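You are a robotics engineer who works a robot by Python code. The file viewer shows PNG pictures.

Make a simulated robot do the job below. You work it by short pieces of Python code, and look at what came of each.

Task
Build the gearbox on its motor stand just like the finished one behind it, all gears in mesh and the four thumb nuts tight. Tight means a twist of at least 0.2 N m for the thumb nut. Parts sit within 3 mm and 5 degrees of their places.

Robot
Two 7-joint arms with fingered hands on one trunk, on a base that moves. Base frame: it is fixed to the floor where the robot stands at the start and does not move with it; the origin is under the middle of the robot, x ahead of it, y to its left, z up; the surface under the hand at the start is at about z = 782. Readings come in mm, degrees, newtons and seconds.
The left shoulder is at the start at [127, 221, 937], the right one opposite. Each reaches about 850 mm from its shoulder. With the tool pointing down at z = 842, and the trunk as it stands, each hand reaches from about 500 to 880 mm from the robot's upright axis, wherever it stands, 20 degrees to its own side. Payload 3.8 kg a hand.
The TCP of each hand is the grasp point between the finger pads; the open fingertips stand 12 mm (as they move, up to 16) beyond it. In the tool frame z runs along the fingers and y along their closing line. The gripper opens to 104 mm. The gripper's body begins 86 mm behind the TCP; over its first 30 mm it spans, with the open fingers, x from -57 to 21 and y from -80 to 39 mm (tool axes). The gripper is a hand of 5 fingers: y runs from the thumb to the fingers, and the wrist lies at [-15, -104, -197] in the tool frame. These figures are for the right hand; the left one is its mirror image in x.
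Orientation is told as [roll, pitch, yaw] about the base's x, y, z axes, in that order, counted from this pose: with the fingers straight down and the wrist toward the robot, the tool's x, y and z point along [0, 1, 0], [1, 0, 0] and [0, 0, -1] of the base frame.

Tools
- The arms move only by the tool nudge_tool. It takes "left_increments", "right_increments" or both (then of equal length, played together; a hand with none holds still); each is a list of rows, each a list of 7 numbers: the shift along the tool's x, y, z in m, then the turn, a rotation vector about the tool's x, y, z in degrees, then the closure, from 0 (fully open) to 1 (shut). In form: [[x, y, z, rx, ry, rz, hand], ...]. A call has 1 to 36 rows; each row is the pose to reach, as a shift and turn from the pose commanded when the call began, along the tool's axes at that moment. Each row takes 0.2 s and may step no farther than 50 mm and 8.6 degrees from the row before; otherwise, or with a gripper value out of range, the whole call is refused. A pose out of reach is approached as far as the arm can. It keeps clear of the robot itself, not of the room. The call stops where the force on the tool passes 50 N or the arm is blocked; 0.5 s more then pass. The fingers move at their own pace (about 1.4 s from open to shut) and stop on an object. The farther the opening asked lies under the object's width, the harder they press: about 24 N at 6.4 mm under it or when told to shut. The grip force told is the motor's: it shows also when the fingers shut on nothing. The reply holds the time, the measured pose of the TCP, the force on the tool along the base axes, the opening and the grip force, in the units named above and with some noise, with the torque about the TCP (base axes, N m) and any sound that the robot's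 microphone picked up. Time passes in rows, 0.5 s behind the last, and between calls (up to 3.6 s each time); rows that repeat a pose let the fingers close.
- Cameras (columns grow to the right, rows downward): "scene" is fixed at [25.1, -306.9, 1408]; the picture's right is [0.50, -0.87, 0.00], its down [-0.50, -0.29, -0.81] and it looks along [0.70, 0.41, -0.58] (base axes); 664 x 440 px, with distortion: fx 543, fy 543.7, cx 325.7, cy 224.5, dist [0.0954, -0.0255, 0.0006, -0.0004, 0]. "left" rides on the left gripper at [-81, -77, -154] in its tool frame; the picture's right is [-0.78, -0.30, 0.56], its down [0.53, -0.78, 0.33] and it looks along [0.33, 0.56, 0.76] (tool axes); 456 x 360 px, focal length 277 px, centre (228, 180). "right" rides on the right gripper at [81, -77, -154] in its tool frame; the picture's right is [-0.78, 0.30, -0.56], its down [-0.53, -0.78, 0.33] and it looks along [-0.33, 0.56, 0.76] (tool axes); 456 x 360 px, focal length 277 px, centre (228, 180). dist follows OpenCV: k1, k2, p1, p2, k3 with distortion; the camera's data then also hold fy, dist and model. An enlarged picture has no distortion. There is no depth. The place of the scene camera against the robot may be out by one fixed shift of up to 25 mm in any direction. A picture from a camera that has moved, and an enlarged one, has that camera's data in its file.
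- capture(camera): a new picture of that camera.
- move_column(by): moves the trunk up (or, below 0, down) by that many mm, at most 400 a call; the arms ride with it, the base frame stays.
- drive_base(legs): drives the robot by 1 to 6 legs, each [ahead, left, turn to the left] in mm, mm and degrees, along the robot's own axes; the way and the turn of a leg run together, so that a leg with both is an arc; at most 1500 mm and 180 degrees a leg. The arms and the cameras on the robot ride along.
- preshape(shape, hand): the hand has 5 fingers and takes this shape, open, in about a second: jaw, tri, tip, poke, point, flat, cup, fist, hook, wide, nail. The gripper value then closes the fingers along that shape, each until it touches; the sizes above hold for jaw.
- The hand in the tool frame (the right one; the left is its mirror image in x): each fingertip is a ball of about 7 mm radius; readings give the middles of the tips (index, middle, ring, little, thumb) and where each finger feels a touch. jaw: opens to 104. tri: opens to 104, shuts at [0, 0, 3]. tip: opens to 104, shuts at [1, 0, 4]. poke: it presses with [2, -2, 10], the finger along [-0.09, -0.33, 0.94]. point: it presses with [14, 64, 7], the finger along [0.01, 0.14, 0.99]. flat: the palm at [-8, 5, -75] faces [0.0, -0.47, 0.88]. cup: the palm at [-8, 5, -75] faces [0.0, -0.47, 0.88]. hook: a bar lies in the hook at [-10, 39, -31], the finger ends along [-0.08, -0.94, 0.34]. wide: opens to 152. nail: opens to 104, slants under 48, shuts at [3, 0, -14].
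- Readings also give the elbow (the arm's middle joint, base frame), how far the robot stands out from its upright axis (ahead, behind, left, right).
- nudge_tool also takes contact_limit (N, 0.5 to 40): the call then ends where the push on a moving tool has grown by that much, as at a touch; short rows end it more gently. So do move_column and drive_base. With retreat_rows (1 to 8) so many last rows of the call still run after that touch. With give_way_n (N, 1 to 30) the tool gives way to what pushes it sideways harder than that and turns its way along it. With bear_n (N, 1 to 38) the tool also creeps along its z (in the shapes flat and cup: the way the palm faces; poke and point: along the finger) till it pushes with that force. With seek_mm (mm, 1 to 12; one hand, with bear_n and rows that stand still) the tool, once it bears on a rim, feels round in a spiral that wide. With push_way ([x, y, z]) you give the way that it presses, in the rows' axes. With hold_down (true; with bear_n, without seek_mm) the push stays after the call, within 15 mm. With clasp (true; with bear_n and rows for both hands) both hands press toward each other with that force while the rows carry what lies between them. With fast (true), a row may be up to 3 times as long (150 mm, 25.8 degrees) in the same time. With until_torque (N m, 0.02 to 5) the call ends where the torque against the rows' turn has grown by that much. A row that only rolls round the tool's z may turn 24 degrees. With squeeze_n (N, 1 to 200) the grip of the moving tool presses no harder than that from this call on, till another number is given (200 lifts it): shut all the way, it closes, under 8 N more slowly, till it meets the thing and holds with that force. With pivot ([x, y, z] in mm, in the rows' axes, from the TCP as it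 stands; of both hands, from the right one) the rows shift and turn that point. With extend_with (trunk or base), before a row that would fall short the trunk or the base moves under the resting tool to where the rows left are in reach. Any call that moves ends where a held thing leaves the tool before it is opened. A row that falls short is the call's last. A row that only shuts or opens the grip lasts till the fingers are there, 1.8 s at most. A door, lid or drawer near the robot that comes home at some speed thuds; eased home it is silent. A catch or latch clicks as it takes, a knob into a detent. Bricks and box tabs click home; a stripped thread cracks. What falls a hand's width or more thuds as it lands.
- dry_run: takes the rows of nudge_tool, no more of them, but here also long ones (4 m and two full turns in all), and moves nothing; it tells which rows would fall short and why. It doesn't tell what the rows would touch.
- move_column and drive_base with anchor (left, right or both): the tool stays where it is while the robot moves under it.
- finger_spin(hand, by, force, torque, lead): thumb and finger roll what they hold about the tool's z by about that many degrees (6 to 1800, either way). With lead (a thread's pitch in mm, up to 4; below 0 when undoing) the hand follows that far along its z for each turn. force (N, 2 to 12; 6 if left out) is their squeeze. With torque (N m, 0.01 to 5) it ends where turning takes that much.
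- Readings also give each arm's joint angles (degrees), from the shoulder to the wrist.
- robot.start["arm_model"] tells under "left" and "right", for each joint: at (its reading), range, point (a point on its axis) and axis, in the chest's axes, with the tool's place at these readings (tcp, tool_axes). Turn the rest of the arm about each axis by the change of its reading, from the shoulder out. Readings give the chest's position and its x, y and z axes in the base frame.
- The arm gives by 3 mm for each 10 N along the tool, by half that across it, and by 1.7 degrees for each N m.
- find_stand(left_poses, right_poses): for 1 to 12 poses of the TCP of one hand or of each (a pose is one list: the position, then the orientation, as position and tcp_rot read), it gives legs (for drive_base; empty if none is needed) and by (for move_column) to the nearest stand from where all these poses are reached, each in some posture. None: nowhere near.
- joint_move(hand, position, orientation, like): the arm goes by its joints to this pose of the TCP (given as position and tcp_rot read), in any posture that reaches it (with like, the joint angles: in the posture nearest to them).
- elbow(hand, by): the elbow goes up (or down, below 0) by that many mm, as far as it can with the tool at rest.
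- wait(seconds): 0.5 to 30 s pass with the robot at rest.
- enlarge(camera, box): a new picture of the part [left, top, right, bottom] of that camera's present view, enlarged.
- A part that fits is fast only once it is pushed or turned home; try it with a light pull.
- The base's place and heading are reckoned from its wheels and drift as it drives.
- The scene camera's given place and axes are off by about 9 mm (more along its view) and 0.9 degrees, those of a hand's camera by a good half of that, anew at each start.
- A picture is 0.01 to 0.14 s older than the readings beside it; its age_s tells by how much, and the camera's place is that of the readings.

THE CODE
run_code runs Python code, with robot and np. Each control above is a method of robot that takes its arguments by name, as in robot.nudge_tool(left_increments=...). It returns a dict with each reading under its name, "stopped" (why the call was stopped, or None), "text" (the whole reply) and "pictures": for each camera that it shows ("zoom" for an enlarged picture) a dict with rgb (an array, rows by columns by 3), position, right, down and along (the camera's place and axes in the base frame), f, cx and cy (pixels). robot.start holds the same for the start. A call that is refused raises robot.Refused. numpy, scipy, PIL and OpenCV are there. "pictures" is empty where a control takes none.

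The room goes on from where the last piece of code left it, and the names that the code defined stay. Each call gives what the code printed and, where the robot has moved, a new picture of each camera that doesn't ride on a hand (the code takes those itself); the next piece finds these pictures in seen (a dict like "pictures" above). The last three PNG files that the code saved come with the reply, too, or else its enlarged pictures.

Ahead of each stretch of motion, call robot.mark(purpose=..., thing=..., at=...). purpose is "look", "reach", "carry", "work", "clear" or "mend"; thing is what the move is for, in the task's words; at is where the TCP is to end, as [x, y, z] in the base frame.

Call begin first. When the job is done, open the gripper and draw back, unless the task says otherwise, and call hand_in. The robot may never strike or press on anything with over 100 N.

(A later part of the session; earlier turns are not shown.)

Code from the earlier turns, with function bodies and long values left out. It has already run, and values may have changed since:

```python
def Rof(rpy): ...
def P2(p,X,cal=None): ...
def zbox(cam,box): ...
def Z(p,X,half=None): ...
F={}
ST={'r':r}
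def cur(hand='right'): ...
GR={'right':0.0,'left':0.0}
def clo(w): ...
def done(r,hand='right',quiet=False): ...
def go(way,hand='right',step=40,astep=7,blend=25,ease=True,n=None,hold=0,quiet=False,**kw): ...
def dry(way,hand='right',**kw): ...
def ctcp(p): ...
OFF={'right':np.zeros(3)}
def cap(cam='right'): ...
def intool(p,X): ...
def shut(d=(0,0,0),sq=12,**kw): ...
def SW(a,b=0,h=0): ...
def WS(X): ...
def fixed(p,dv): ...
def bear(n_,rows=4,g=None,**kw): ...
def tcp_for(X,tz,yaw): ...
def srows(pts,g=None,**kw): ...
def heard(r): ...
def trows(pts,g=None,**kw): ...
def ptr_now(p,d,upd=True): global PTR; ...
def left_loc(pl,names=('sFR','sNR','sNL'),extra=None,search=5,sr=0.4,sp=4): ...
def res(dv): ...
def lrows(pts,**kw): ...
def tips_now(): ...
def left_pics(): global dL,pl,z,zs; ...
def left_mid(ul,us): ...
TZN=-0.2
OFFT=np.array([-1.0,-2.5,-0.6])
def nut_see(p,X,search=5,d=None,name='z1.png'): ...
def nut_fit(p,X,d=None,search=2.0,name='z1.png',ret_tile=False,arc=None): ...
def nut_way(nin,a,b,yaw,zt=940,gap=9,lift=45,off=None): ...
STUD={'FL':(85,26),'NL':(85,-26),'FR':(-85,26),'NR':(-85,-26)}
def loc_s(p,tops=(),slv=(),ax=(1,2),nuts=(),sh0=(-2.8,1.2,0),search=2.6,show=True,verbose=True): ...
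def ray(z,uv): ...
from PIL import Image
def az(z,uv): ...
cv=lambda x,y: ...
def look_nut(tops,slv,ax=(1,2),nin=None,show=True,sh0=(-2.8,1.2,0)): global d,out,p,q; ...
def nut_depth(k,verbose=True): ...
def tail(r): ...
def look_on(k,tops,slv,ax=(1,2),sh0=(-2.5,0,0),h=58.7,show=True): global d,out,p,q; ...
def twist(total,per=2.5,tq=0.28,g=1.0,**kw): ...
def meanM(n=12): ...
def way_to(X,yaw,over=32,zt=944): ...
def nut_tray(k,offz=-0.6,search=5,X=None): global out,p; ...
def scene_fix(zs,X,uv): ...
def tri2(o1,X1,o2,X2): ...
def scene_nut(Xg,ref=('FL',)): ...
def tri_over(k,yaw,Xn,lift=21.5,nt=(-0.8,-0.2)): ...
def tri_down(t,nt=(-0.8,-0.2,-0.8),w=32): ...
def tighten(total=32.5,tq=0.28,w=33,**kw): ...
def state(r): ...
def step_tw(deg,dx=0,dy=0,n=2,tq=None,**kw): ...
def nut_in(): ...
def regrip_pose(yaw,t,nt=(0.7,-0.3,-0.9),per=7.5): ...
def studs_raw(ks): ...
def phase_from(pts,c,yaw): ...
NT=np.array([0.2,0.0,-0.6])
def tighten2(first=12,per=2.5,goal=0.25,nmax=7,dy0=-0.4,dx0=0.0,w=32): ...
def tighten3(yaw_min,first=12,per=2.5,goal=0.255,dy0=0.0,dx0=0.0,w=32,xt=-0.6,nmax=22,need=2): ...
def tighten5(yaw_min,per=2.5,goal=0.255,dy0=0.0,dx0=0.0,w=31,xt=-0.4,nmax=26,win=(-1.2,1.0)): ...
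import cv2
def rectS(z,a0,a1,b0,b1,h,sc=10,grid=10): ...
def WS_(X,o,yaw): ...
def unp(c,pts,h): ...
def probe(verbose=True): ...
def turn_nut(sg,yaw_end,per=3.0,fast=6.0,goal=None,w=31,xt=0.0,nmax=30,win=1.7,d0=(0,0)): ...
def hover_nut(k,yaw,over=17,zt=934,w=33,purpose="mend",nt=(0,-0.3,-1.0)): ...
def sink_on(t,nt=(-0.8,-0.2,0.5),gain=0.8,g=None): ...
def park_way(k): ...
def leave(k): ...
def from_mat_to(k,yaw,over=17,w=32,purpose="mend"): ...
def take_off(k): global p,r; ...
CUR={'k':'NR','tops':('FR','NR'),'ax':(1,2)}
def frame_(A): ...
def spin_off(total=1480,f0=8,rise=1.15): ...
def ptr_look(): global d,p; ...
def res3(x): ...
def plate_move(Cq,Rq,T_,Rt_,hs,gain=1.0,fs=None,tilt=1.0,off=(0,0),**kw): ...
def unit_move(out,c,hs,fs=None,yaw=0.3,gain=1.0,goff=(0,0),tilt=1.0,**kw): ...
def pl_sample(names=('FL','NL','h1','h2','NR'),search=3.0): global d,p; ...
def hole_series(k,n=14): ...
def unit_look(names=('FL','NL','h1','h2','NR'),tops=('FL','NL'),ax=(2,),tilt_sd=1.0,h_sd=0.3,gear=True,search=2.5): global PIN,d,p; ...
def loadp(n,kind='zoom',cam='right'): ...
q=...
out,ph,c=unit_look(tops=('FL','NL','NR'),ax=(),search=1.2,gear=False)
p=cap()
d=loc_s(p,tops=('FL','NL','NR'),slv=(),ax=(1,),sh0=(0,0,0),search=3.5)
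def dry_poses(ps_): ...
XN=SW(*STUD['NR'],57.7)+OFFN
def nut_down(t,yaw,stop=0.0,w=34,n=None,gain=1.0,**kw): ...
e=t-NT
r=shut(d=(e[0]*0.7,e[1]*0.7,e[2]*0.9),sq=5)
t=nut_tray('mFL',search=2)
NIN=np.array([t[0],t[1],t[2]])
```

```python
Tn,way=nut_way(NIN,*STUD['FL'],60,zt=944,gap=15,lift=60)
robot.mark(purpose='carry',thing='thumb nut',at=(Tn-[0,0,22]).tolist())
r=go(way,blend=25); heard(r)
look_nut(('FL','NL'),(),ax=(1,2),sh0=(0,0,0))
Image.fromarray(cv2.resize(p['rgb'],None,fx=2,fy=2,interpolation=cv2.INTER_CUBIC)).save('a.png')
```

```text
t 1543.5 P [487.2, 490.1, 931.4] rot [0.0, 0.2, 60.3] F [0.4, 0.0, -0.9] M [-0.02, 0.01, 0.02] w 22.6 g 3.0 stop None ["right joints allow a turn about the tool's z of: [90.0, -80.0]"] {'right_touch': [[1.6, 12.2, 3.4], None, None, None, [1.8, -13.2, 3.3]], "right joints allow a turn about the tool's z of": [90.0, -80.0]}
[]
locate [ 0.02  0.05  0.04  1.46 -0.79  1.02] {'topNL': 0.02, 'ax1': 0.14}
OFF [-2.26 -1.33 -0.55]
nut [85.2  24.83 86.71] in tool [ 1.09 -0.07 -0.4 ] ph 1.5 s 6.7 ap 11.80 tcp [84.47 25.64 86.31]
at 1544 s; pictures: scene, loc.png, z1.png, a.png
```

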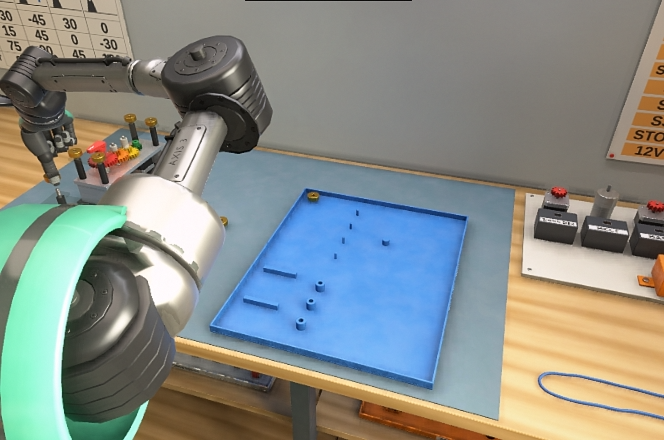

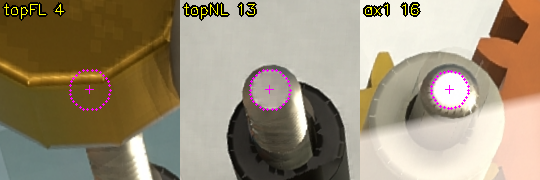

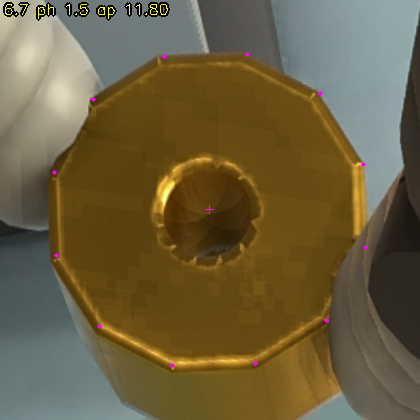

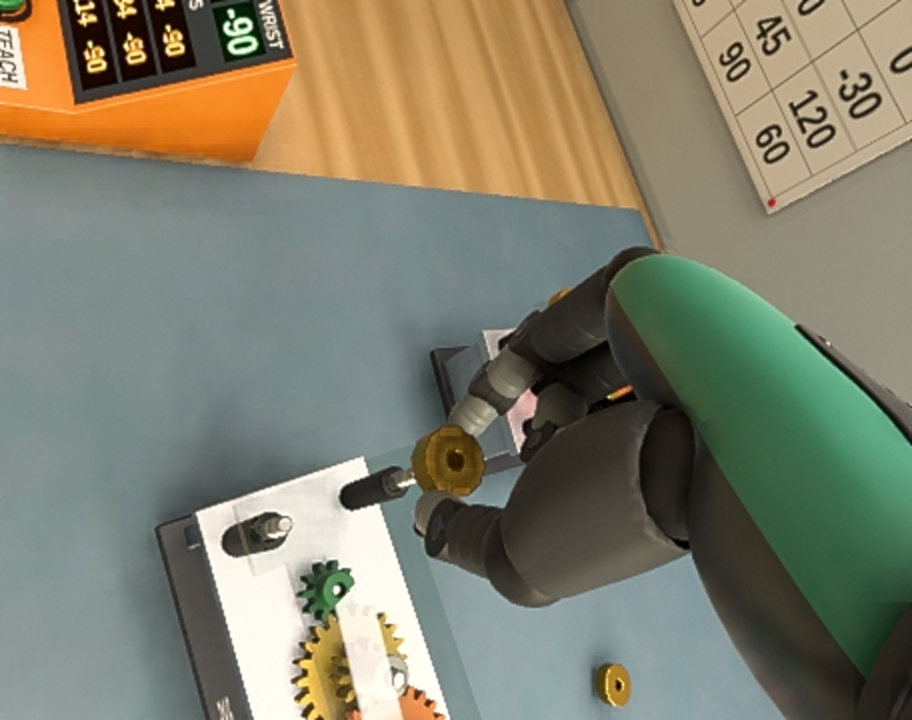

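```python
def nut_show(C,ph,hh=13.0,name='z2.png',half=26):
    z=fixed(Z(p,C-[0,0,6],half=half),d); im=cv2.resize(z['rgb'],None,fx=2,fy=2,interpolation=cv2.INTER_CUBIC)
    for dz,col in ((0.3,(255,0,255)),(hh,(0,255,255))):
        an=np.radians(ph+15+30*np.arange(12)); X=C+np.c_[12.42*np.cos(an),12.42*np.sin(an),0*an-dz]
        for x in X: uv=P2(z,x)*2+0.5; cv2.circle(im,(int(round(uv[0])),int(round(uv[1]))),2,col,-1)
    Image.fromarray(im).save(name)
nut_show(out[0],out[1])
```

```text
at 1546 s; pictures: z2.png
```

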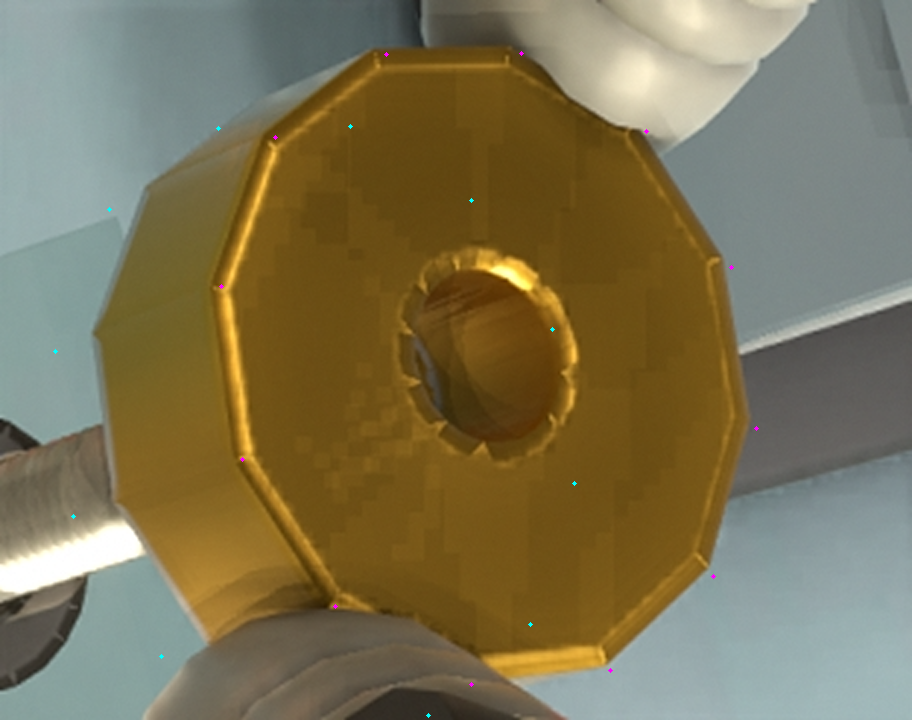

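```python
B=WS(out[0]); NIN=intool(q,out[0]); e=np.array(STUD['FL'])-B[:2]; dz=73.8-B[2]
r=srows([(e[0]*f,e[1]*f,dz*g_) for f,g_ in ((0.5,0.2),(1,0.55),(1,0.85),(1,1))],contact_limit=3); heard(r)
look_nut(('NL',),('FL',),ax=(1,),sh0=(0,0,0))
```

```text
t 1549.6 P [489.7, 487.6, 916.8] rot [0.0, 0.2, 60.3] F [0.4, 0.2, -0.2] M [0.02, -0.01, 0.02] w 22.6 g 2.8 stop None ["right joints allow a turn about the tool's z of: [90.0, -80.0]"] {'right_touch': [[1.2, 12.4, 4.1], None, None, None, [0.8, -12.6, 2.1]], "right joints allow a turn about the tool's z of": [90.0, -80.0]}
[]
locate [-0.06  0.06  0.06  2.73  0.54  0.07] {'topNL': 0.03, 'ax1': 0.25}
OFF [-1.26 -3.86 -1.38]
nut [84.57 26.9  72.94] in tool [ 0.48  0.2  -0.4 ] ph 0.0 s 6.6 ap 11.88 tcp [84.08 27.09 72.54]
at 1551 s; pictures: scene, loc.png, z1.png
```

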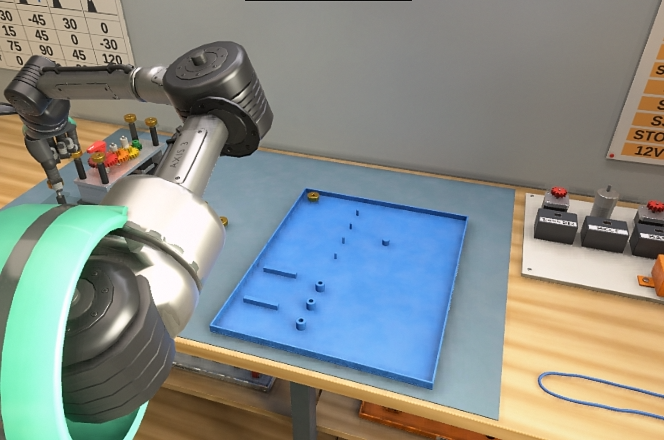

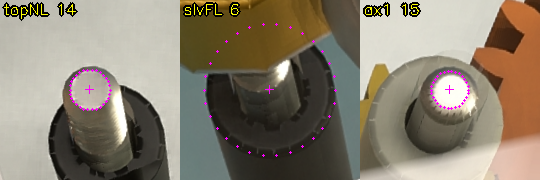

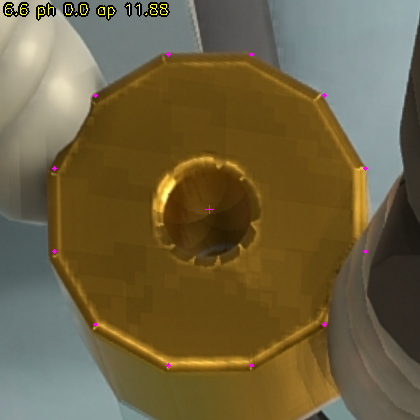

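```python
r=srows([(0.2,-0.8,-0.5),(0.2,-0.9,-2),(0.2,-0.9,-4),(0.2,-0.9,-6),(0.2,-0.9,-8),(0.2,-0.9,-9.3)],contact_limit=3); heard(r); state(r)
look_nut(('NL',),('FL',),ax=(1,),sh0=(0,0,0))
```

```text
t 1554.1 P [488.3, 489.1, 907.7] rot [0.0, 0.2, 60.3] F [-0.4, 0.5, -0.2] M [-0.01, -0.03, 0.0] w 22.8 g 3.4 stop None ["right joints allow a turn about the tool's z of: [90.0, -80.0]"] {'right_touch': [[1.4, 12.9, 4.1], None, None, None, [0.8, -11.7, 2.8]], "right joints allow a turn about the tool's z of": [90.0, -80.0]}
[]
   yaw 60.3 Mz 0.00 F_tool [0.6  0.24 0.2 ] g 3.4 tips [[-0.4, 17.5, 4.8], [-8.2, -3.2, -53.4], [0.5, -19.2, 3.9]] touch [[1.4, 12.9, 4.1], None, None, None, [0.8, -11.7, 2.8]]
locate [-0.02  0.06  0.08  2.55 -1.05  0.37] {'topNL': 0.04, 'ax1': 0.28}
OFF [-1.46 -2.32 -1.76]
nut [85.01 26.01 64.22] in tool [ 0.38  0.5  -0.4 ] ph 2.0 s 6.5 ap 12.04 tcp [84.38 25.93 63.82]
at 1555 s; pictures: scene, loc.png, z1.png
```

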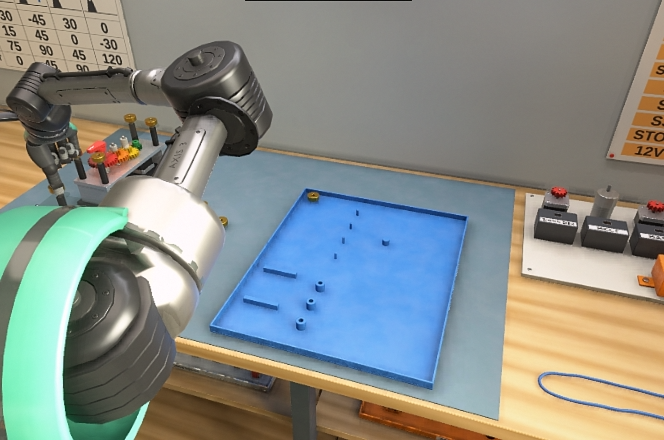

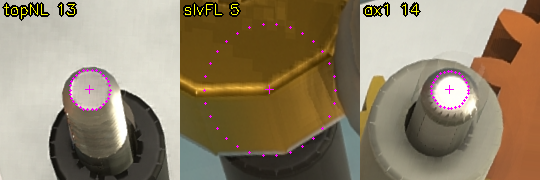

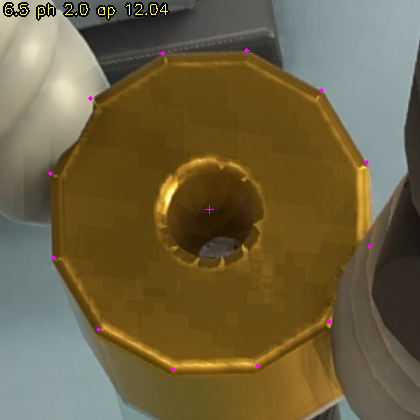

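```python
robot.mark(purpose='work',thing='thumb nut',at=[488.3,489.1,902.5])
r=bear(2.5,rows=3); heard(r); state(r)
p=cap(); d=loc_s(p,tops=('NL',),slv=(),ax=(1,),sh0=(0,0,0)); q=fixed(p,d); print('TCP',WS(ctcp(q)[0]))
out=nut_fit(p,SW(85,26,63),d=d); print(WS(out[0]),intool(q,out[0]),out[1:4])
```

```text
t 1556.1 P [488.1, 488.3, 905.3] rot [0.0, 0.1, 60.3] F [0.0, -1.4, 2.8] M [-0.02, -0.02, 0.0] w 23.2 g 2.5 stop None ["right joints allow a turn about the tool's z of: [90.0, -80.0]"] {'right_mean force': [0.07, -0.36, -0.03], 'right_touch': [[0.3, 12.2, 4.2], None, None, None, [1.0, -12.7, 3.6]], "right joints allow a turn about the tool's z of": [90.0, -80.0]}
['right_mean force: [0.07, -0.36, -0.03]']
   yaw 60.3 Mz 0.00 F_tool [-0.69 -1.22 -2.8 ] g 2.5 tips [[-0.4, 17.5, 4.8], [-8.2, -3.2, -53.4], [0.5, -19.2, 3.9]] touch [[0.3, 12.2, 4.2], None, None, None, [1.0, -12.7, 3.6]]
locate [ 0.01  0.04  0.03  1.5  -0.79  0.66] {'topNL': 0.02, 'ax1': 0.11}
TCP [84.3  26.75 61.52]
[84.7  26.33 63.  ] [ 0.58 -0.03 -1.48] (np.float64(1.0), np.float32(6.73494), 11.88)
at 1557 s; pictures: scene, loc.png, z1.png
```

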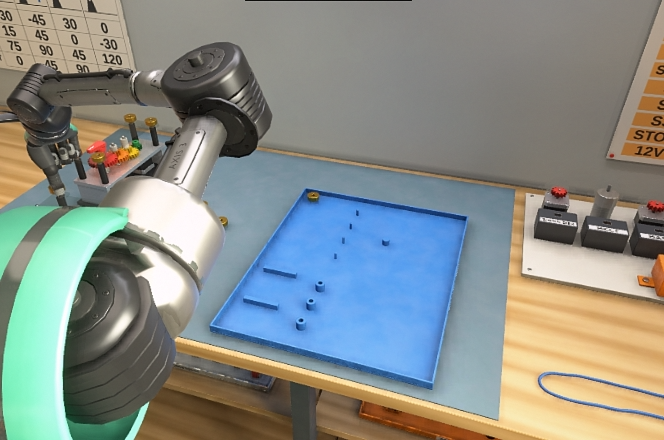

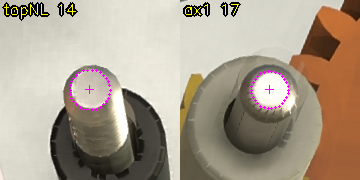

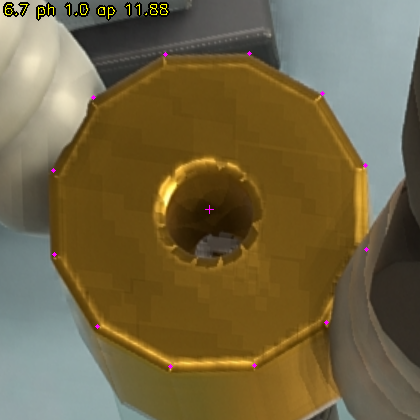

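```python
r=robot.finger_spin(hand='right',by=1260,force=6,lead=0.65); done(r); tail(r); GR['right']=clo(r['right_gripper_width'])
dep=look_on('FL',('NL',),(),ax=(1,),sh0=(0,0,0))
```

```text
t 1612.3 P [488.8, 488.9, 902.8] rot [0.0, 0.1, 60.3] F [-0.7, -0.3, 0.2] M [0.0, 0.05, 0.0] w 30.6 g 0.1 stop it turns too hard, or the strokes slip, at about 0.13 N m ['fingers rolled: 1082.0', 'strokes: 27', 'stopped: it turns too hard, or the strokes slip, at about 0.13 N m'] {}
['fingers rolled: 1082.0', 'strokes: 27', 'stopped: it turns too hard, or the strokes slip, at about 0.13 N m']
locate [-0.01  0.04  0.05  2.21  0.2   1.1 ] {'topNL': 0.03, 'ax1': 0.21}
nut [84.87 26.81 58.7 ] ph 5.0 s 7.3 ap 11.96 in tool [-0.07  0.68  0.29] tcp [84.44 26.27 58.99] OFF [-1.27 -2.68 -1.83]
stud top at [84.96 26.36 57.35] score 15.9 nut top over stud top 1.97 across -0.07
at 1614 s; pictures: scene, loc.png, z1.png
```

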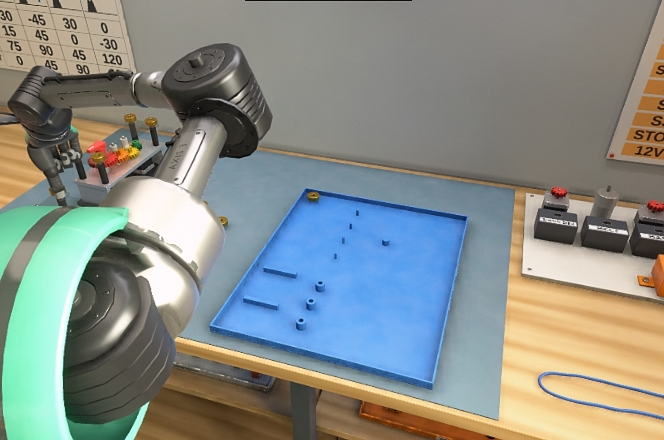

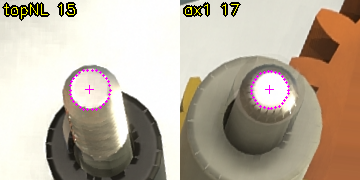

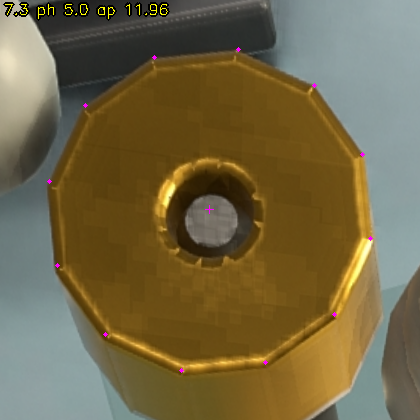

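```python
ph_a=out[1]
r=robot.finger_spin(hand='right',by=80,force=12,lead=0.5); done(r); tail(r); GR['right']=clo(r['right_gripper_width'])
dep=look_on('FL',('NL',),(),ax=(1,),sh0=(0,0,0))
```

```text
t 1623.0 P [488.8, 488.9, 902.8] rot [0.0, 0.1, 60.3] F [0.7, 0.1, 0.5] M [-0.03, -0.03, -0.03] w 29.2 g 0.0 stop it turns too hard, or the strokes slip, at about 0.20 N m ['fingers rolled: 55.0', 'strokes: 2', 'stopped: it turns too hard, or the strokes slip, at about 0.20 N m'] {'right_mean force': [-0.03, 0.26, -0.15]}
['fingers rolled: 55.0', 'strokes: 2', 'stopped: it turns too hard, or the strokes slip, at about 0.20 N m']
locate [-0.    0.04  0.01  2.08  0.23  0.99] {'topNL': 0.02, 'ax1': 0.1}
nut [84.95 26.67 58.7 ] ph 19.5 s 6.9 ap 11.96 in tool [-0.06  0.73  0.31] tcp [84.48 26.12 59.01] OFF [-1.11 -2.68 -1.85]
stud top at [84.99 26.21 57.35] score 14.3 nut top over stud top 1.99 across -0.02
at 1624 s; pictures: scene, loc.png, z1.png
```

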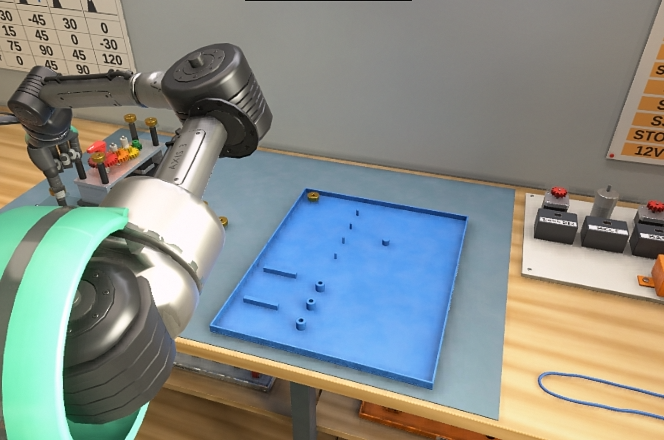

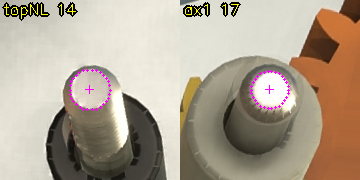

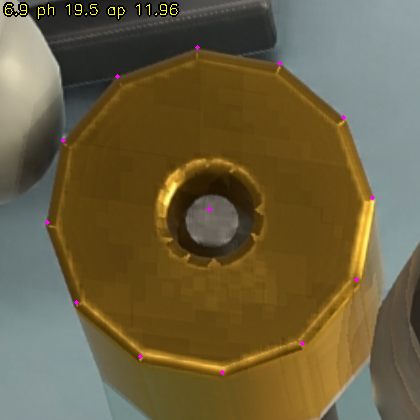

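```python
r=robot.finger_spin(hand='right',by=60,force=12,lead=0.5); done(r); tail(r); GR['right']=clo(r['right_gripper_width'])
dep=look_on('FL',('NL',),(),ax=(1,),sh0=(0,0,0))
```

```text
t 1633.7 P [489.1, 488.8, 902.8] rot [0.0, 0.1, 60.3] F [-0.9, -0.2, -0.1] M [0.0, 0.06, -0.01] w 28.4 g 0.0 stop it turns too hard, or the strokes slip, at about 0.20 N m ['fingers rolled: 44.0', 'strokes: 2', 'stopped: it turns too hard, or the strokes slip, at about 0.20 N m'] {'right_mean force': [0.05, 0.25, 0.2]}
['fingers rolled: 44.0', 'strokes: 2', 'stopped: it turns too hard, or the strokes slip, at about 0.20 N m']
locate [-0.    0.04  0.02  2.12  0.31  1.15] {'topNL': 0.02, 'ax1': 0.14}
nut [84.9 26.7 58.7] ph 19.0 s 7.0 ap 11.96 in tool [0.35 0.66 0.17] tcp [84.19 26.48 58.87] OFF [-1.24 -2.6  -1.71]
stud top at [84.89 26.26 57.35] score 15.3 nut top over stud top 1.95 across 0.03
at 1635 s; pictures: scene, loc.png, z1.png
```

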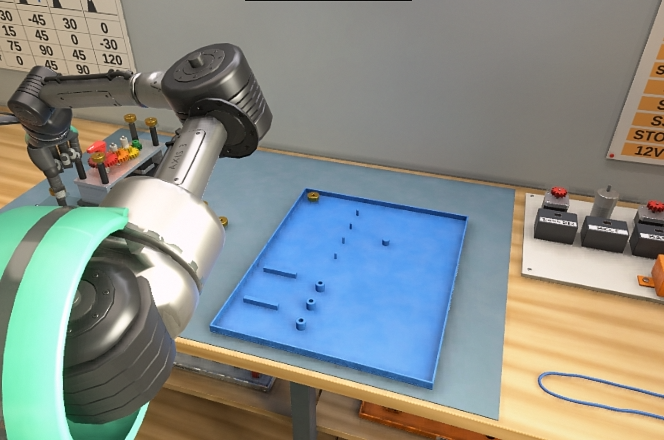

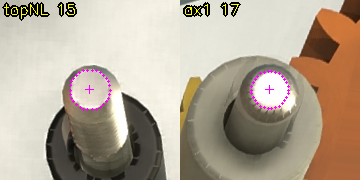

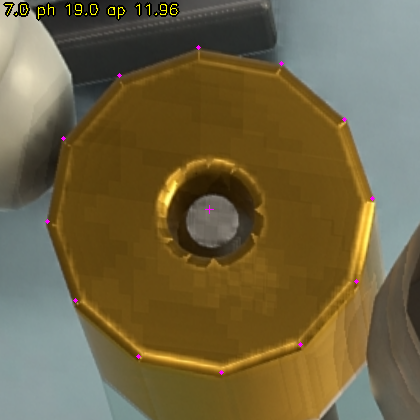

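```python
def tri_on(k,yaw,lift,tops,ax,nt=(0.4,-0.3,-1.0)):
    global CUR
    CUR={'k':k,'tops':tops,'ax':ax}
    tri_over(k,yaw,SW(*STUD[k],58.7),lift=lift,nt=nt)
    r=trows([(0,0,0.5,clo(32))]); 
    return probe()
t,ph=tri_on('FL',70,10,('NL',),(1,))
```

```text
t 1636.3 P [487.6, 488.4, 913.7] rot [-0.2, 0.2, 70.0] F [-0.4, 0.3, 0.3] M [-0.01, 0.01, 0.02] w 26.6 g 0.0 stop None ["right joints allow a turn about the tool's z of: [100.0, -70.0]"] {"right joints allow a turn about the tool's z of": [100.0, -70.0]}
t 1637.3 P [487.7, 488.3, 913.6] rot [-0.2, 0.2, 69.9] F [-0.4, -0.5, -0.3] M [0.01, 0.04, 0.01] w 96.4 g 0.0 stop None [] {}
t 1639.5 P [488.3, 489.5, 911.8] rot [-0.2, 0.2, 69.9] F [0.0, -0.7, 0.8] M [0.0, 0.01, -0.02] w 31.7 g 0.1 stop None ["right joints allow a turn about the tool's z of: [100.0, -70.0]"] {"right joints allow a turn about the tool's z of": [100.0, -70.0]}
   stud in tool [ 0.34  0.04 10.59] s 17 ph 19.0 (7.1) OFF [-1.9  -2.53 -1.79]
at 1641 s; pictures: scene, z1.png
```

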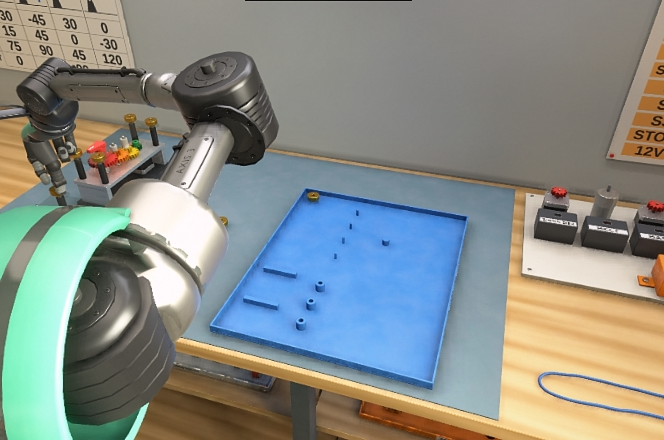

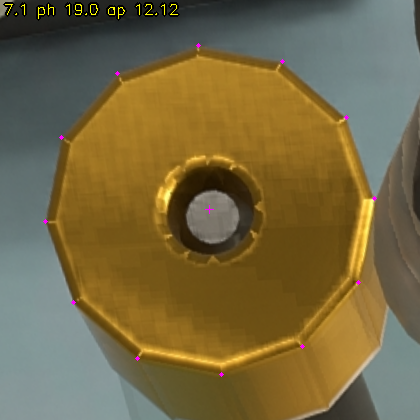

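```python
def readings(r,n=3):
    Ms=[r['right_moment']];Fs=[r['right_force']]
    for i in range(n):
        r_=robot.capture(camera='right'); Ms.append(r_['right_moment']); Fs.append(r_['right_force'])
    return np.array(Ms),np.array(Fs)
def tight_nut(yaw_end,goal=0.232,per=3.0,w=31,xt=0.5,nmax=22,minturn=9,d0=(0,0),grip=True,top=0.25):
    hist=[]
    if grip:
        r=robot.nudge_tool(right_increments=[[d0[0]/1000,d0[1]/1000,0,0,0,0,1.0]]*4,squeeze_n=24); GR['right']=1.0; done(r,quiet=True); state(r)
    r=ST['r']; t,ph=probe()
    if not -1.0<t[0]<2.0: print('off centre in the grip'); return None
    y0=r['right_tcp_rot'][2]; turned=0.0; php=ph; slip=False
    r=step_tw(5,n=3,dx=float(np.clip(0.5*(t[0]-xt)-0.3,-0.6,0.4)))
    for i in range(nmax+1):
        ft=np.array(r['right_fingertips'])
        if r['stopped'] or ft[4,1]>-10: slip=True; print('SLIPPED'); break
        Ms,Fs=readings(r); Ft=cur()[1].T@Fs.mean(0); Fx=Ft[0]
        t,ph=probe(); M=Ms[:,2].mean()+(t[0]*Ft[1]-t[1]*Ft[0])/1000
        dph=(-(ph-php)+10)%30-10; php=ph; turned+=dph; hist.append((round(float(M),3),round(turned,1),round(float(Fx),1))); print('   Mz',Ms[:,2],'->',hist[-1])
        bad=min(ft[0,1],ft[1,1])-t[1]<9.5 or abs(t[0])>3.0 or Fx>7.5 or Fx<-5 or ft[0,0]<5.5 or ft[1,0]>-5.5 or (M>0.17 and ft[4,0]-t[0]>2.5)
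        fin=(turned>=minturn and M>=goal) or M>=top or (turned>=minturn+7 and M>0.215)
        a_=4.5 if M<0.11 else per
        a_=min(a_,r['right_tcp_rot'][2]-yaw_end)
        if fin or bad or i==nmax or a_<1.2: print('END',round(M,3),'done' if fin else '','bad' if bad else ''); break
        dx=0.0
        if Fx<0.3 and t[0]<1.8: dx=-0.5 if Fx>-2 else -0.7
        elif Fx>5.0 or (t[0]>2.0 and Fx>2.5): dx=0.4
        elif t[0]<-0.6 and Fx<4: dx=-0.4
        dy=float(np.clip(0.1*Ft[1],-0.5,0.5)) if abs(Ft[1])>3.5 else 0.0
        r=step_tw(a_,dx=dx,dy=dy,n=2)
    if not slip:
        r=trows([(0,0,0,clo(w))]); heard(r); t,ph=probe(); print('after opening turned',turned+(-(ph-php)+10)%30-10)
    print(hist,'final ph',ph); return hist
r=sink_on(t,nt=(0.4,-0.3,0.5)); heard(r); t,ph=probe(); print(r['right_fingertips'])
```

```text
t 1644.1 P [488.2, 490.2, 902.6] rot [-0.2, 0.2, 69.9] F [-0.2, 0.0, -0.1] M [0.0, -0.01, 0.01] w 32.5 g 0.0 stop None ["right joints allow a turn about the tool's z of: [100.0, -70.0]"] {"right joints allow a turn about the tool's z of": [100.0, -70.0]}
[]
   stud in tool [ 0.27 -1.08  0.42] s 15 ph 18.5 (7.0) OFF [-2.22 -2.87 -0.81]
[[8.2, 23.3, 3.8], [-9.5, 23.2, 3.4], [-25.1, -7.7, -55.1], [-36.4, -8.8, -62.4], [1.1, -22.3, 3.2]]
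at 1645 s; pictures: scene, z1.png
```

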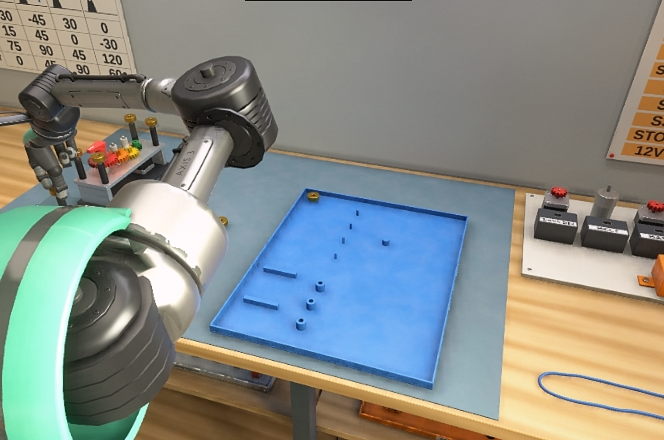

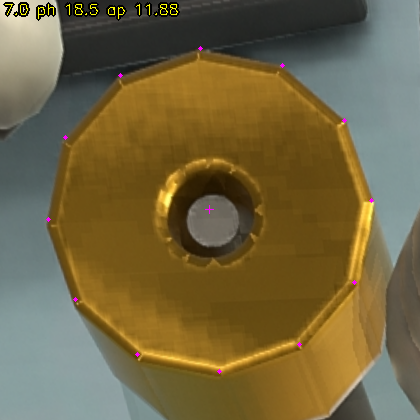

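```python
robot.mark(purpose='work',thing='thumb nut',at=cur()[0].tolist())
h=tight_nut(22,d0=(0,-0.4))
```

```text
yaw 69.8 Mz -0.02 F_tool [ 0.97  0.6  -0.11] g 23.8 tips [[9.5, 11.8, 4.4], [-8.5, 12.7, 3.7], [0.2, -17.9, 2.5]] touch [[6.4, 7.4, 3.8], [-6.5, 9.0, 4.0], None, None, [-0.3, -13.2, 2.9]]
   stud in tool [-0.05 -1.2   0.33] s 16 ph 20.0 (5.2) OFF [-2.13 -2.91 -0.81]
   yaw 64.9 Mz 0.06 F_tool [ 1.32 -0.95 -0.1 ] g 19.6 tips [[9.5, 11.8, 4.4], [-9.1, 13.7, 4.1], [0.0, -17.9, 1.6]] touch [[6.0, 8.6, 3.8], [-6.7, 9.9, 4.5], None, None, [-1.3, -13.7, 2.3]]
Traceback (most recent call last):
  File "code490", line 2, in <module>
    h=tight_nut(22,d0=(0,-0.4))
  File "code489", line 17, in tight_nut
    Ms,Fs=readings(r); Ft=cur()[1].T@Fs.mean(0); Fx=Ft[0]
          ~~~~~~~~^^^
  File "code489", line 4, in readings
    r_=robot.capture(camera='right'); Ms.append(r_['right_moment']); Fs.append(r_['right_force'])
                                                ~~^^^^^^^^^^^^^^^^
KeyError: 'right_moment'
at 1649 s; pictures: scene, z1.png
```

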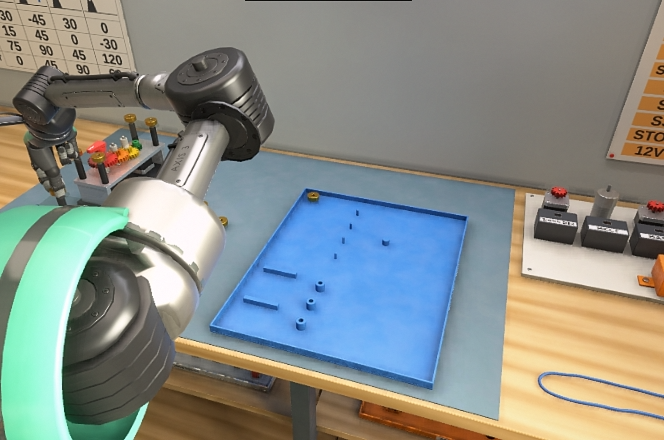

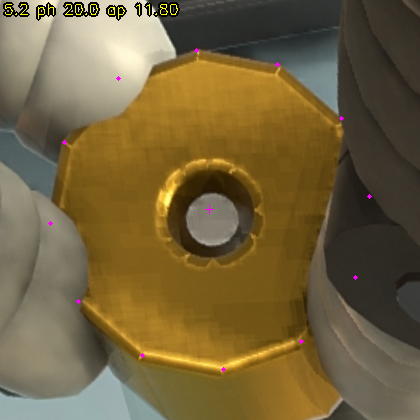

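```python
def readings(r,n=2):
    Ms=[r['right_moment']];Fs=[r['right_force']]
    if r['right_moment'][2]>0.195:
        for i in range(n):
            r_=done(robot.wait(seconds=0.5),quiet=True); Ms.append(r_['right_moment']); Fs.append(r_['right_force'])
    return np.array(Ms),np.array(Fs)
h=tight_nut(22,grip=False)
```

```text
stud in tool [-0.9  -0.48  0.75] s 15 ph 19.0 (5.3) OFF [-1.61 -2.76 -1.24]
   yaw 60.2 Mz 0.09 F_tool [ 4.31 -0.74 -0.78] g 23.6 tips [[7.8, 12.7, 4.5], [-10.2, 13.1, 4.5], [-0.9, -17.3, 1.7]] touch [[6.3, 9.1, 4.4], [-7.6, 9.6, 3.4], None, None, [-1.9, -12.1, 1.4]]
   stud in tool [-1.38 -0.01  1.19] s 17 ph 21.0 (5.1) OFF [-1.81 -2.87 -1.59]
   Mz [0.09] -> (0.091, -2.0, 4.3)
   yaw 55.6 Mz 0.04 F_tool [ 5.08 -2.14  0.29] g 24.0 tips [[8.7, 12.5, 2.9], [-9.1, 12.9, 4.1], [-1.9, -17.3, 2.1]] touch [[6.6, 9.1, 3.1], [-5.9, 9.4, 4.9], None, None, [-1.9, -11.7, 1.7]]
   stud in tool [-0.82 -0.43  1.  ] s 16 ph 18.5 (5.1) OFF [-2.32 -2.76 -1.49]
   Mz [0.04] -> (0.044, 0.5, 5.1)
   yaw 51.5 Mz 0.19 F_tool [ 3.13 -3.13 -0.5 ] g 23.9 tips [[8.7, 12.5, 2.9], [-8.0, 12.1, 4.5], [-1.9, -17.3, 2.1]] touch [[6.4, 9.1, 2.8], [-5.3, 9.5, 3.6], None, None, [-1.8, -11.5, 1.6]]
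   stud in tool [-1.08 -0.41  0.77] s 16 ph 16.0 (5.2) OFF [ 0.01 -3.29 -1.36]
   Mz [0.19] -> (0.195, 3.0, 3.1)
   yaw 48.9 Mz 0.24 F_tool [ 4.88 -1.86  0.01] g 23.9 tips [[9.1, 12.1, 3.7], [-9.7, 12.9, 2.5], [-0.3, -16.0, 2.1]] touch [[5.6, 8.8, 4.5], [-7.4, 10.9, 3.1], None, None, [0.3, -11.7, 1.7]]
   stud in tool [-0.99  0.05  0.57] s 17 ph 12.5 (5.0) OFF [-0.2  -3.26 -1.26]
   Mz [0.24 0.25 0.27] -> (0.254, 6.5, 4.4)
END 0.254 done 
t 1664.1 P [487.2, 489.2, 902.2] rot [0.1, -0.1, 49.1] F [0.2, -0.6, 0.1] M [-0.03, 0.02, -0.01] w 32.6 g 0.0 stop None ["right joints allow a turn about the tool's z of: [80.0, -90.0]"] {'right_mean force': [-0.27, 0.14, 0.52], "right joints allow a turn about the tool's z of": [80.0, -90.0]}
['right_mean force: [-0.27, 0.14, 0.52]']
   stud in tool [-1.21  0.08  0.21] s 16 ph 15.0 (7.3) OFF [-1.83 -3.62 -1.  ]
after opening turned 4.0
[(0.091, -2.0, 4.3), (0.044, 0.5, 5.1), (0.195, 3.0, 3.1), (0.254, 6.5, 4.4)] final ph 15.0
at 1665 s; pictures: scene, z1.png
```

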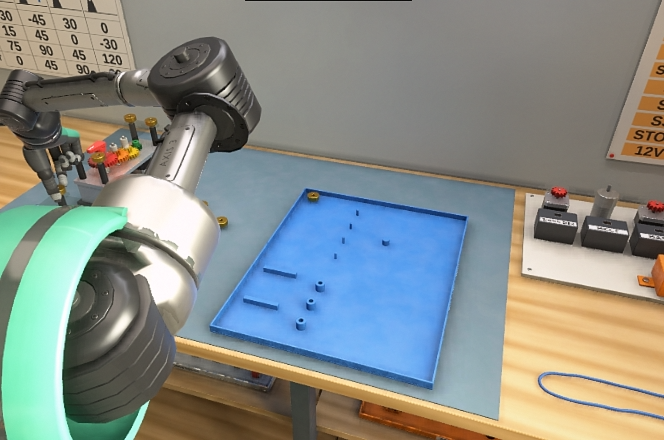

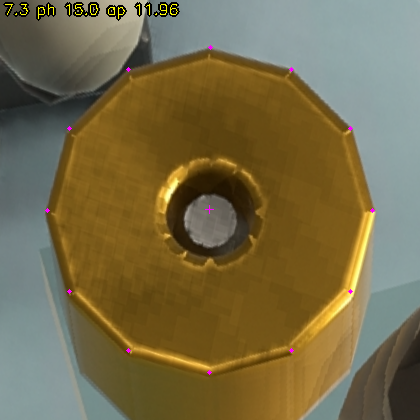

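```python
P0=cur()[0]; Tn=tcp_for(F['mNR'],TZN,85.5)+OFFT
dry_poses([(P0+[0,0,40],49),((P0+Tn)/2+[0,0,80],70),(Tn+[0,0,60],85.5),(Tn,85.5),(Tn+[0,0,60],85.5),((XN+Tn)/2*[1,1,0]+[0,0,944],120),(XN+[0,0,40],160),(XN,160),(XN,168),(XN,125)])
```

```text
every row is in reach
at 1667 s; pictures: scene
```

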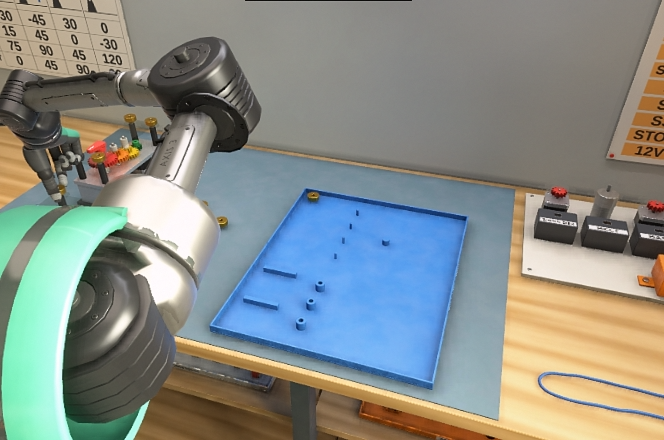

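```python
YW=85.5
robot.mark(purpose='reach',thing='thumb nut',at=Tn.tolist())
mid=P0+(Tn-P0)*0.6; mid[2]=932
r=go([(P0+[0,0,20],None,clo(33)),([P0[0]+3,P0[1]-3,942],None,clo(40)),(mid,72,clo(70)),(Tn+[0,0,70],YW,clo(90)),(Tn+[0,0,32],YW,clo(90))],blend=20); heard(r)
r=done(robot.preshape(shape='tip',hand='right')); GR['right']=0.0
t=nut_tray('mNR')
```

```text
t 1669.8 P [664.1, 291.2, 828.8] rot [-0.1, 0.2, 84.4] F [0.4, 0.3, -0.4] M [0.0, 0.0, 0.0] w 89.8 g 0.0 stop None ["right joints allow a turn about the tool's z of: [160.0, -40.0]"] {"right joints allow a turn about the tool's z of": [160.0, -40.0]}
[]
t 1670.8 P [663.7, 291.9, 829.3] rot [-0.2, 0.2, 84.4] F [-0.8, 0.1, -0.8] M [0.04, 0.01, 0.01] w 104.1 g 0.0 stop None [] {}
raw OFF [ 1.82 -0.9  -0.96] nut [663.29 295.77 797.16] ph 27.0 s 8.2 ap 12.12 in tool [-1.09  3.31 33.08]
at 1671 s; pictures: scene, z1.png
```

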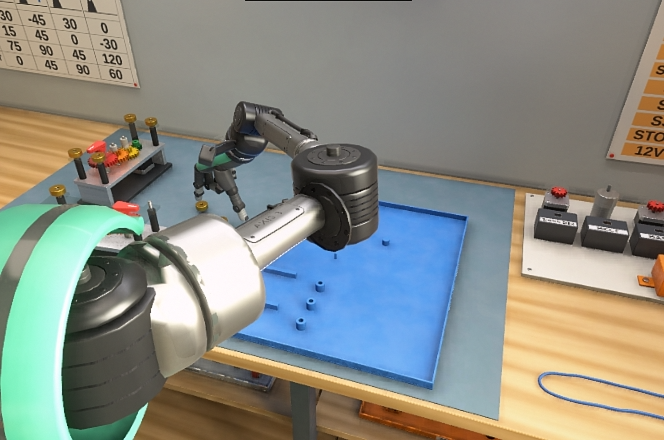

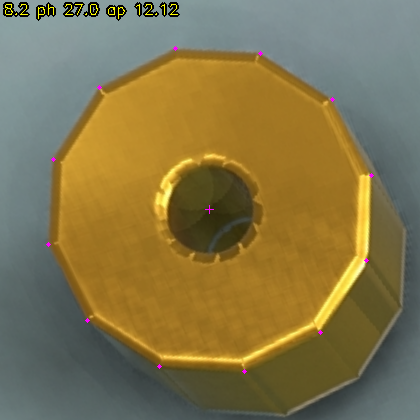

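```python
r=nut_down(t,87,stop=14,w=35,n=5); heard(r)
t=nut_tray('mNR',search=3,X=out[0]-(OFFT-OFF['right']))
e=t-NT
if np.hypot(e[0],e[1])<3:
    r=trows([(e[0]*f,e[1]*f,(e[2]-0.5)*g_,clo(33)) for f,g_ in ((0.6,0.25),(1,0.6),(1,0.88),(1,1))],contact_limit=3); heard(r)
    t=nut_tray('mNR',search=3,X=out[0]-(OFFT-OFF['right'])); print(r['right_fingertips'])
```

```text
t 1674.6 P [665.3, 293.6, 809.4] rot [0.2, -0.2, 86.5] F [0.0, -0.4, -0.1] M [-0.03, 0.01, -0.04] w 39.2 g 2.3 stop None ["right joints allow a turn about the tool's z of: [160.0, -40.0]"] {"right joints allow a turn about the tool's z of": [160.0, -40.0]}
[]
raw OFF [ 0.81 -1.93 -0.55] nut [665.15 296.72 796.75] ph 27.5 s 7.0 ap 12.12 in tool [-0.61  1.23 13.2 ]
t 1677.1 P [666.8, 293.8, 795.5] rot [0.2, -0.2, 86.5] F [0.5, -1.4, 0.2] M [0.01, 0.0, -0.01] w 31.3 g 0.1 stop None ["right joints allow a turn about the tool's z of: [160.0, -30.0]"] {"right joints allow a turn about the tool's z of": [160.0, -30.0]}
[]
raw OFF [ 0.99 -1.68 -0.67] nut [664.77 295.84 796.87] ph 27.0 s 6.9 ap 12.12 in tool [ 1.06  0.31 -0.7 ]
[[0.5, 23.9, 4.4], [-9.0, -4.2, -47.5], [-25.2, -7.0, -55.0], [-36.7, -7.3, -63.1], [-0.1, -24.5, 2.9]]
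at 1678 s; pictures: scene, z1.png
```

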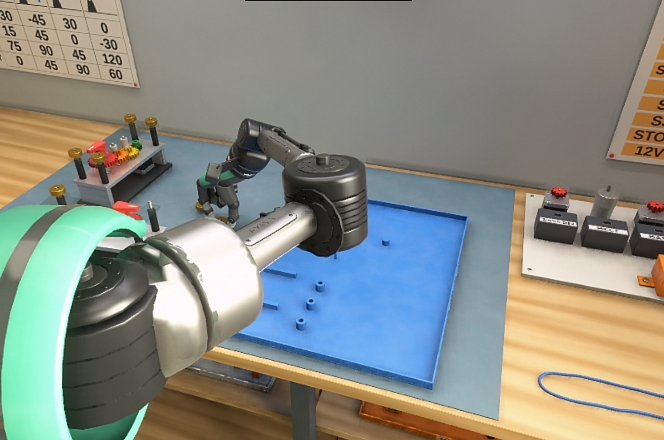

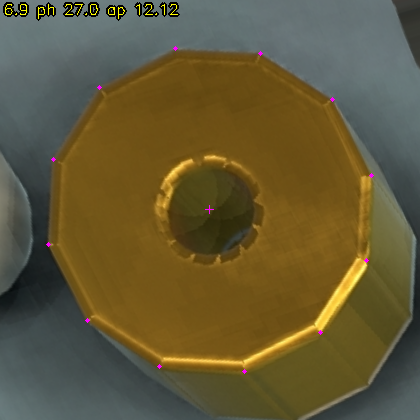

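```python
e=t-NT
r=shut(d=(e[0]*0.7,e[1]*0.7,0),sq=5); state(r)
t=nut_tray('mNR',search=2,X=out[0]-(OFFT-OFF['right'])); NIN=np.array([t[0],t[1],t[2]])
Tn,way=nut_way(NIN,*STUD['NR'],158,zt=944,gap=17,lift=60)
print(Tn,way); dry(way,blend=25)
```

```text
t 1681.0 P [665.6, 295.5, 795.5] rot [0.2, -0.2, 86.5] F [0.1, 0.0, -0.4] M [-0.03, -0.01, 0.01] w 18.3 g 4.7 stop None ["right joints allow a turn about the tool's z of: [160.0, -30.0]"] {'right_touch': [[0.1, 11.8, 4.7], None, None, None, [-0.5, -13.7, 3.3]], "right joints allow a turn about the tool's z of": [160.0, -30.0]}
   yaw 86.5 Mz 0.01 F_tool [-0.1  0.   0.4] g 4.7 tips [[-0.1, 16.8, 4.1], [-9.2, -2.8, -52.7], [0.4, -17.9, 2.9]] touch [[0.1, 11.8, 4.7], None, None, None, [-0.5, -13.7, 3.3]]
raw OFF [ 1.14 -0.64 -1.07] nut [665.26 296.63 797.27] ph 28.0 s 6.7 ap 12.12 in tool [-0.78  0.53 -0.7 ]
[486.15 311.06 931.59] [(array([665.6, 295.5, 855.5]), None), (array([584.85, 302.5 , 944.  ]), [0, 0, 158]), ([np.float64(486.14824768697434), np.float64(311.05743802993146), np.float64(947.5881260213368)], [0, 0, 158]), (array([486.15, 311.06, 931.59]), [0, 0, 158])]
every row is in reach
right fingertips at the last pose, as now bent (base frame): [[470.0, 316.0, 927.0], [490.0, 317.0, 988.0], [500.0, 331.0, 995.0], [505.0, 342.0, 1000.0], [502.0, 303.0, 928.0]]
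at 1682 s; pictures: scene, z1.png
```

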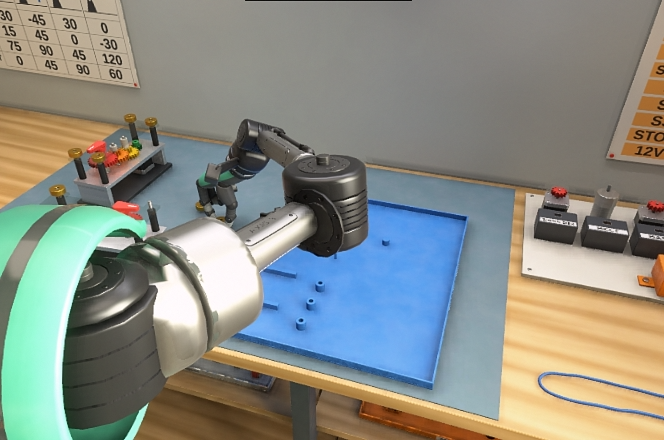

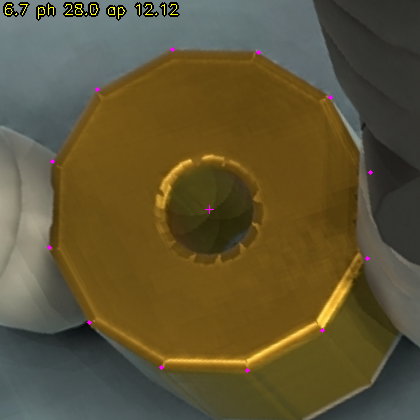

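```python
way[1]=(way[1][0],[0,0,122])
robot.mark(purpose='carry',thing='thumb nut',at=(Tn-[0,0,24]).tolist())
r=go(way,blend=25); heard(r)
look_nut(('FL','NL','FR'),(),ax=(1,2),sh0=(0,0,0))
Image.fromarray(cv2.resize(p['rgb'],None,fx=2,fy=2,interpolation=cv2.INTER_CUBIC)).save('a.png'); print(r['right_joint angles'],r['right_elbow'])
```

```text
t 1685.4 P [485.8, 309.0, 932.3] rot [0.1, -0.1, 158.5] F [0.3, 0.3, -1.0] M [0.03, 0.02, 0.0] w 18.5 g 5.2 stop None ["right joints allow a turn about the tool's z of: [240.0, -90.0]"] {'right_touch': [[0.4, 12.3, 3.4], None, None, None, [-0.2, -11.9, 2.9]], "right joints allow a turn about the tool's z of": [240.0, -90.0]}
[]
locate [0. 0. 0. 0. 0. 0.] NONE
OFF [0.82 0.36 0.37]
nut [-88.79 -29.41  86.99] in tool [-0.96  0.42 -0.7 ] ph 12.0 s 6.6 ap 12.12 tcp [-89.81 -29.66  86.29]
[102.5, 32.3, -86.3, 78.5, 126.9, -90.3, -83.0] [466.1, -23.4, 1103.5]
at 1687 s; pictures: scene, loc.png, z1.png, a.png
```

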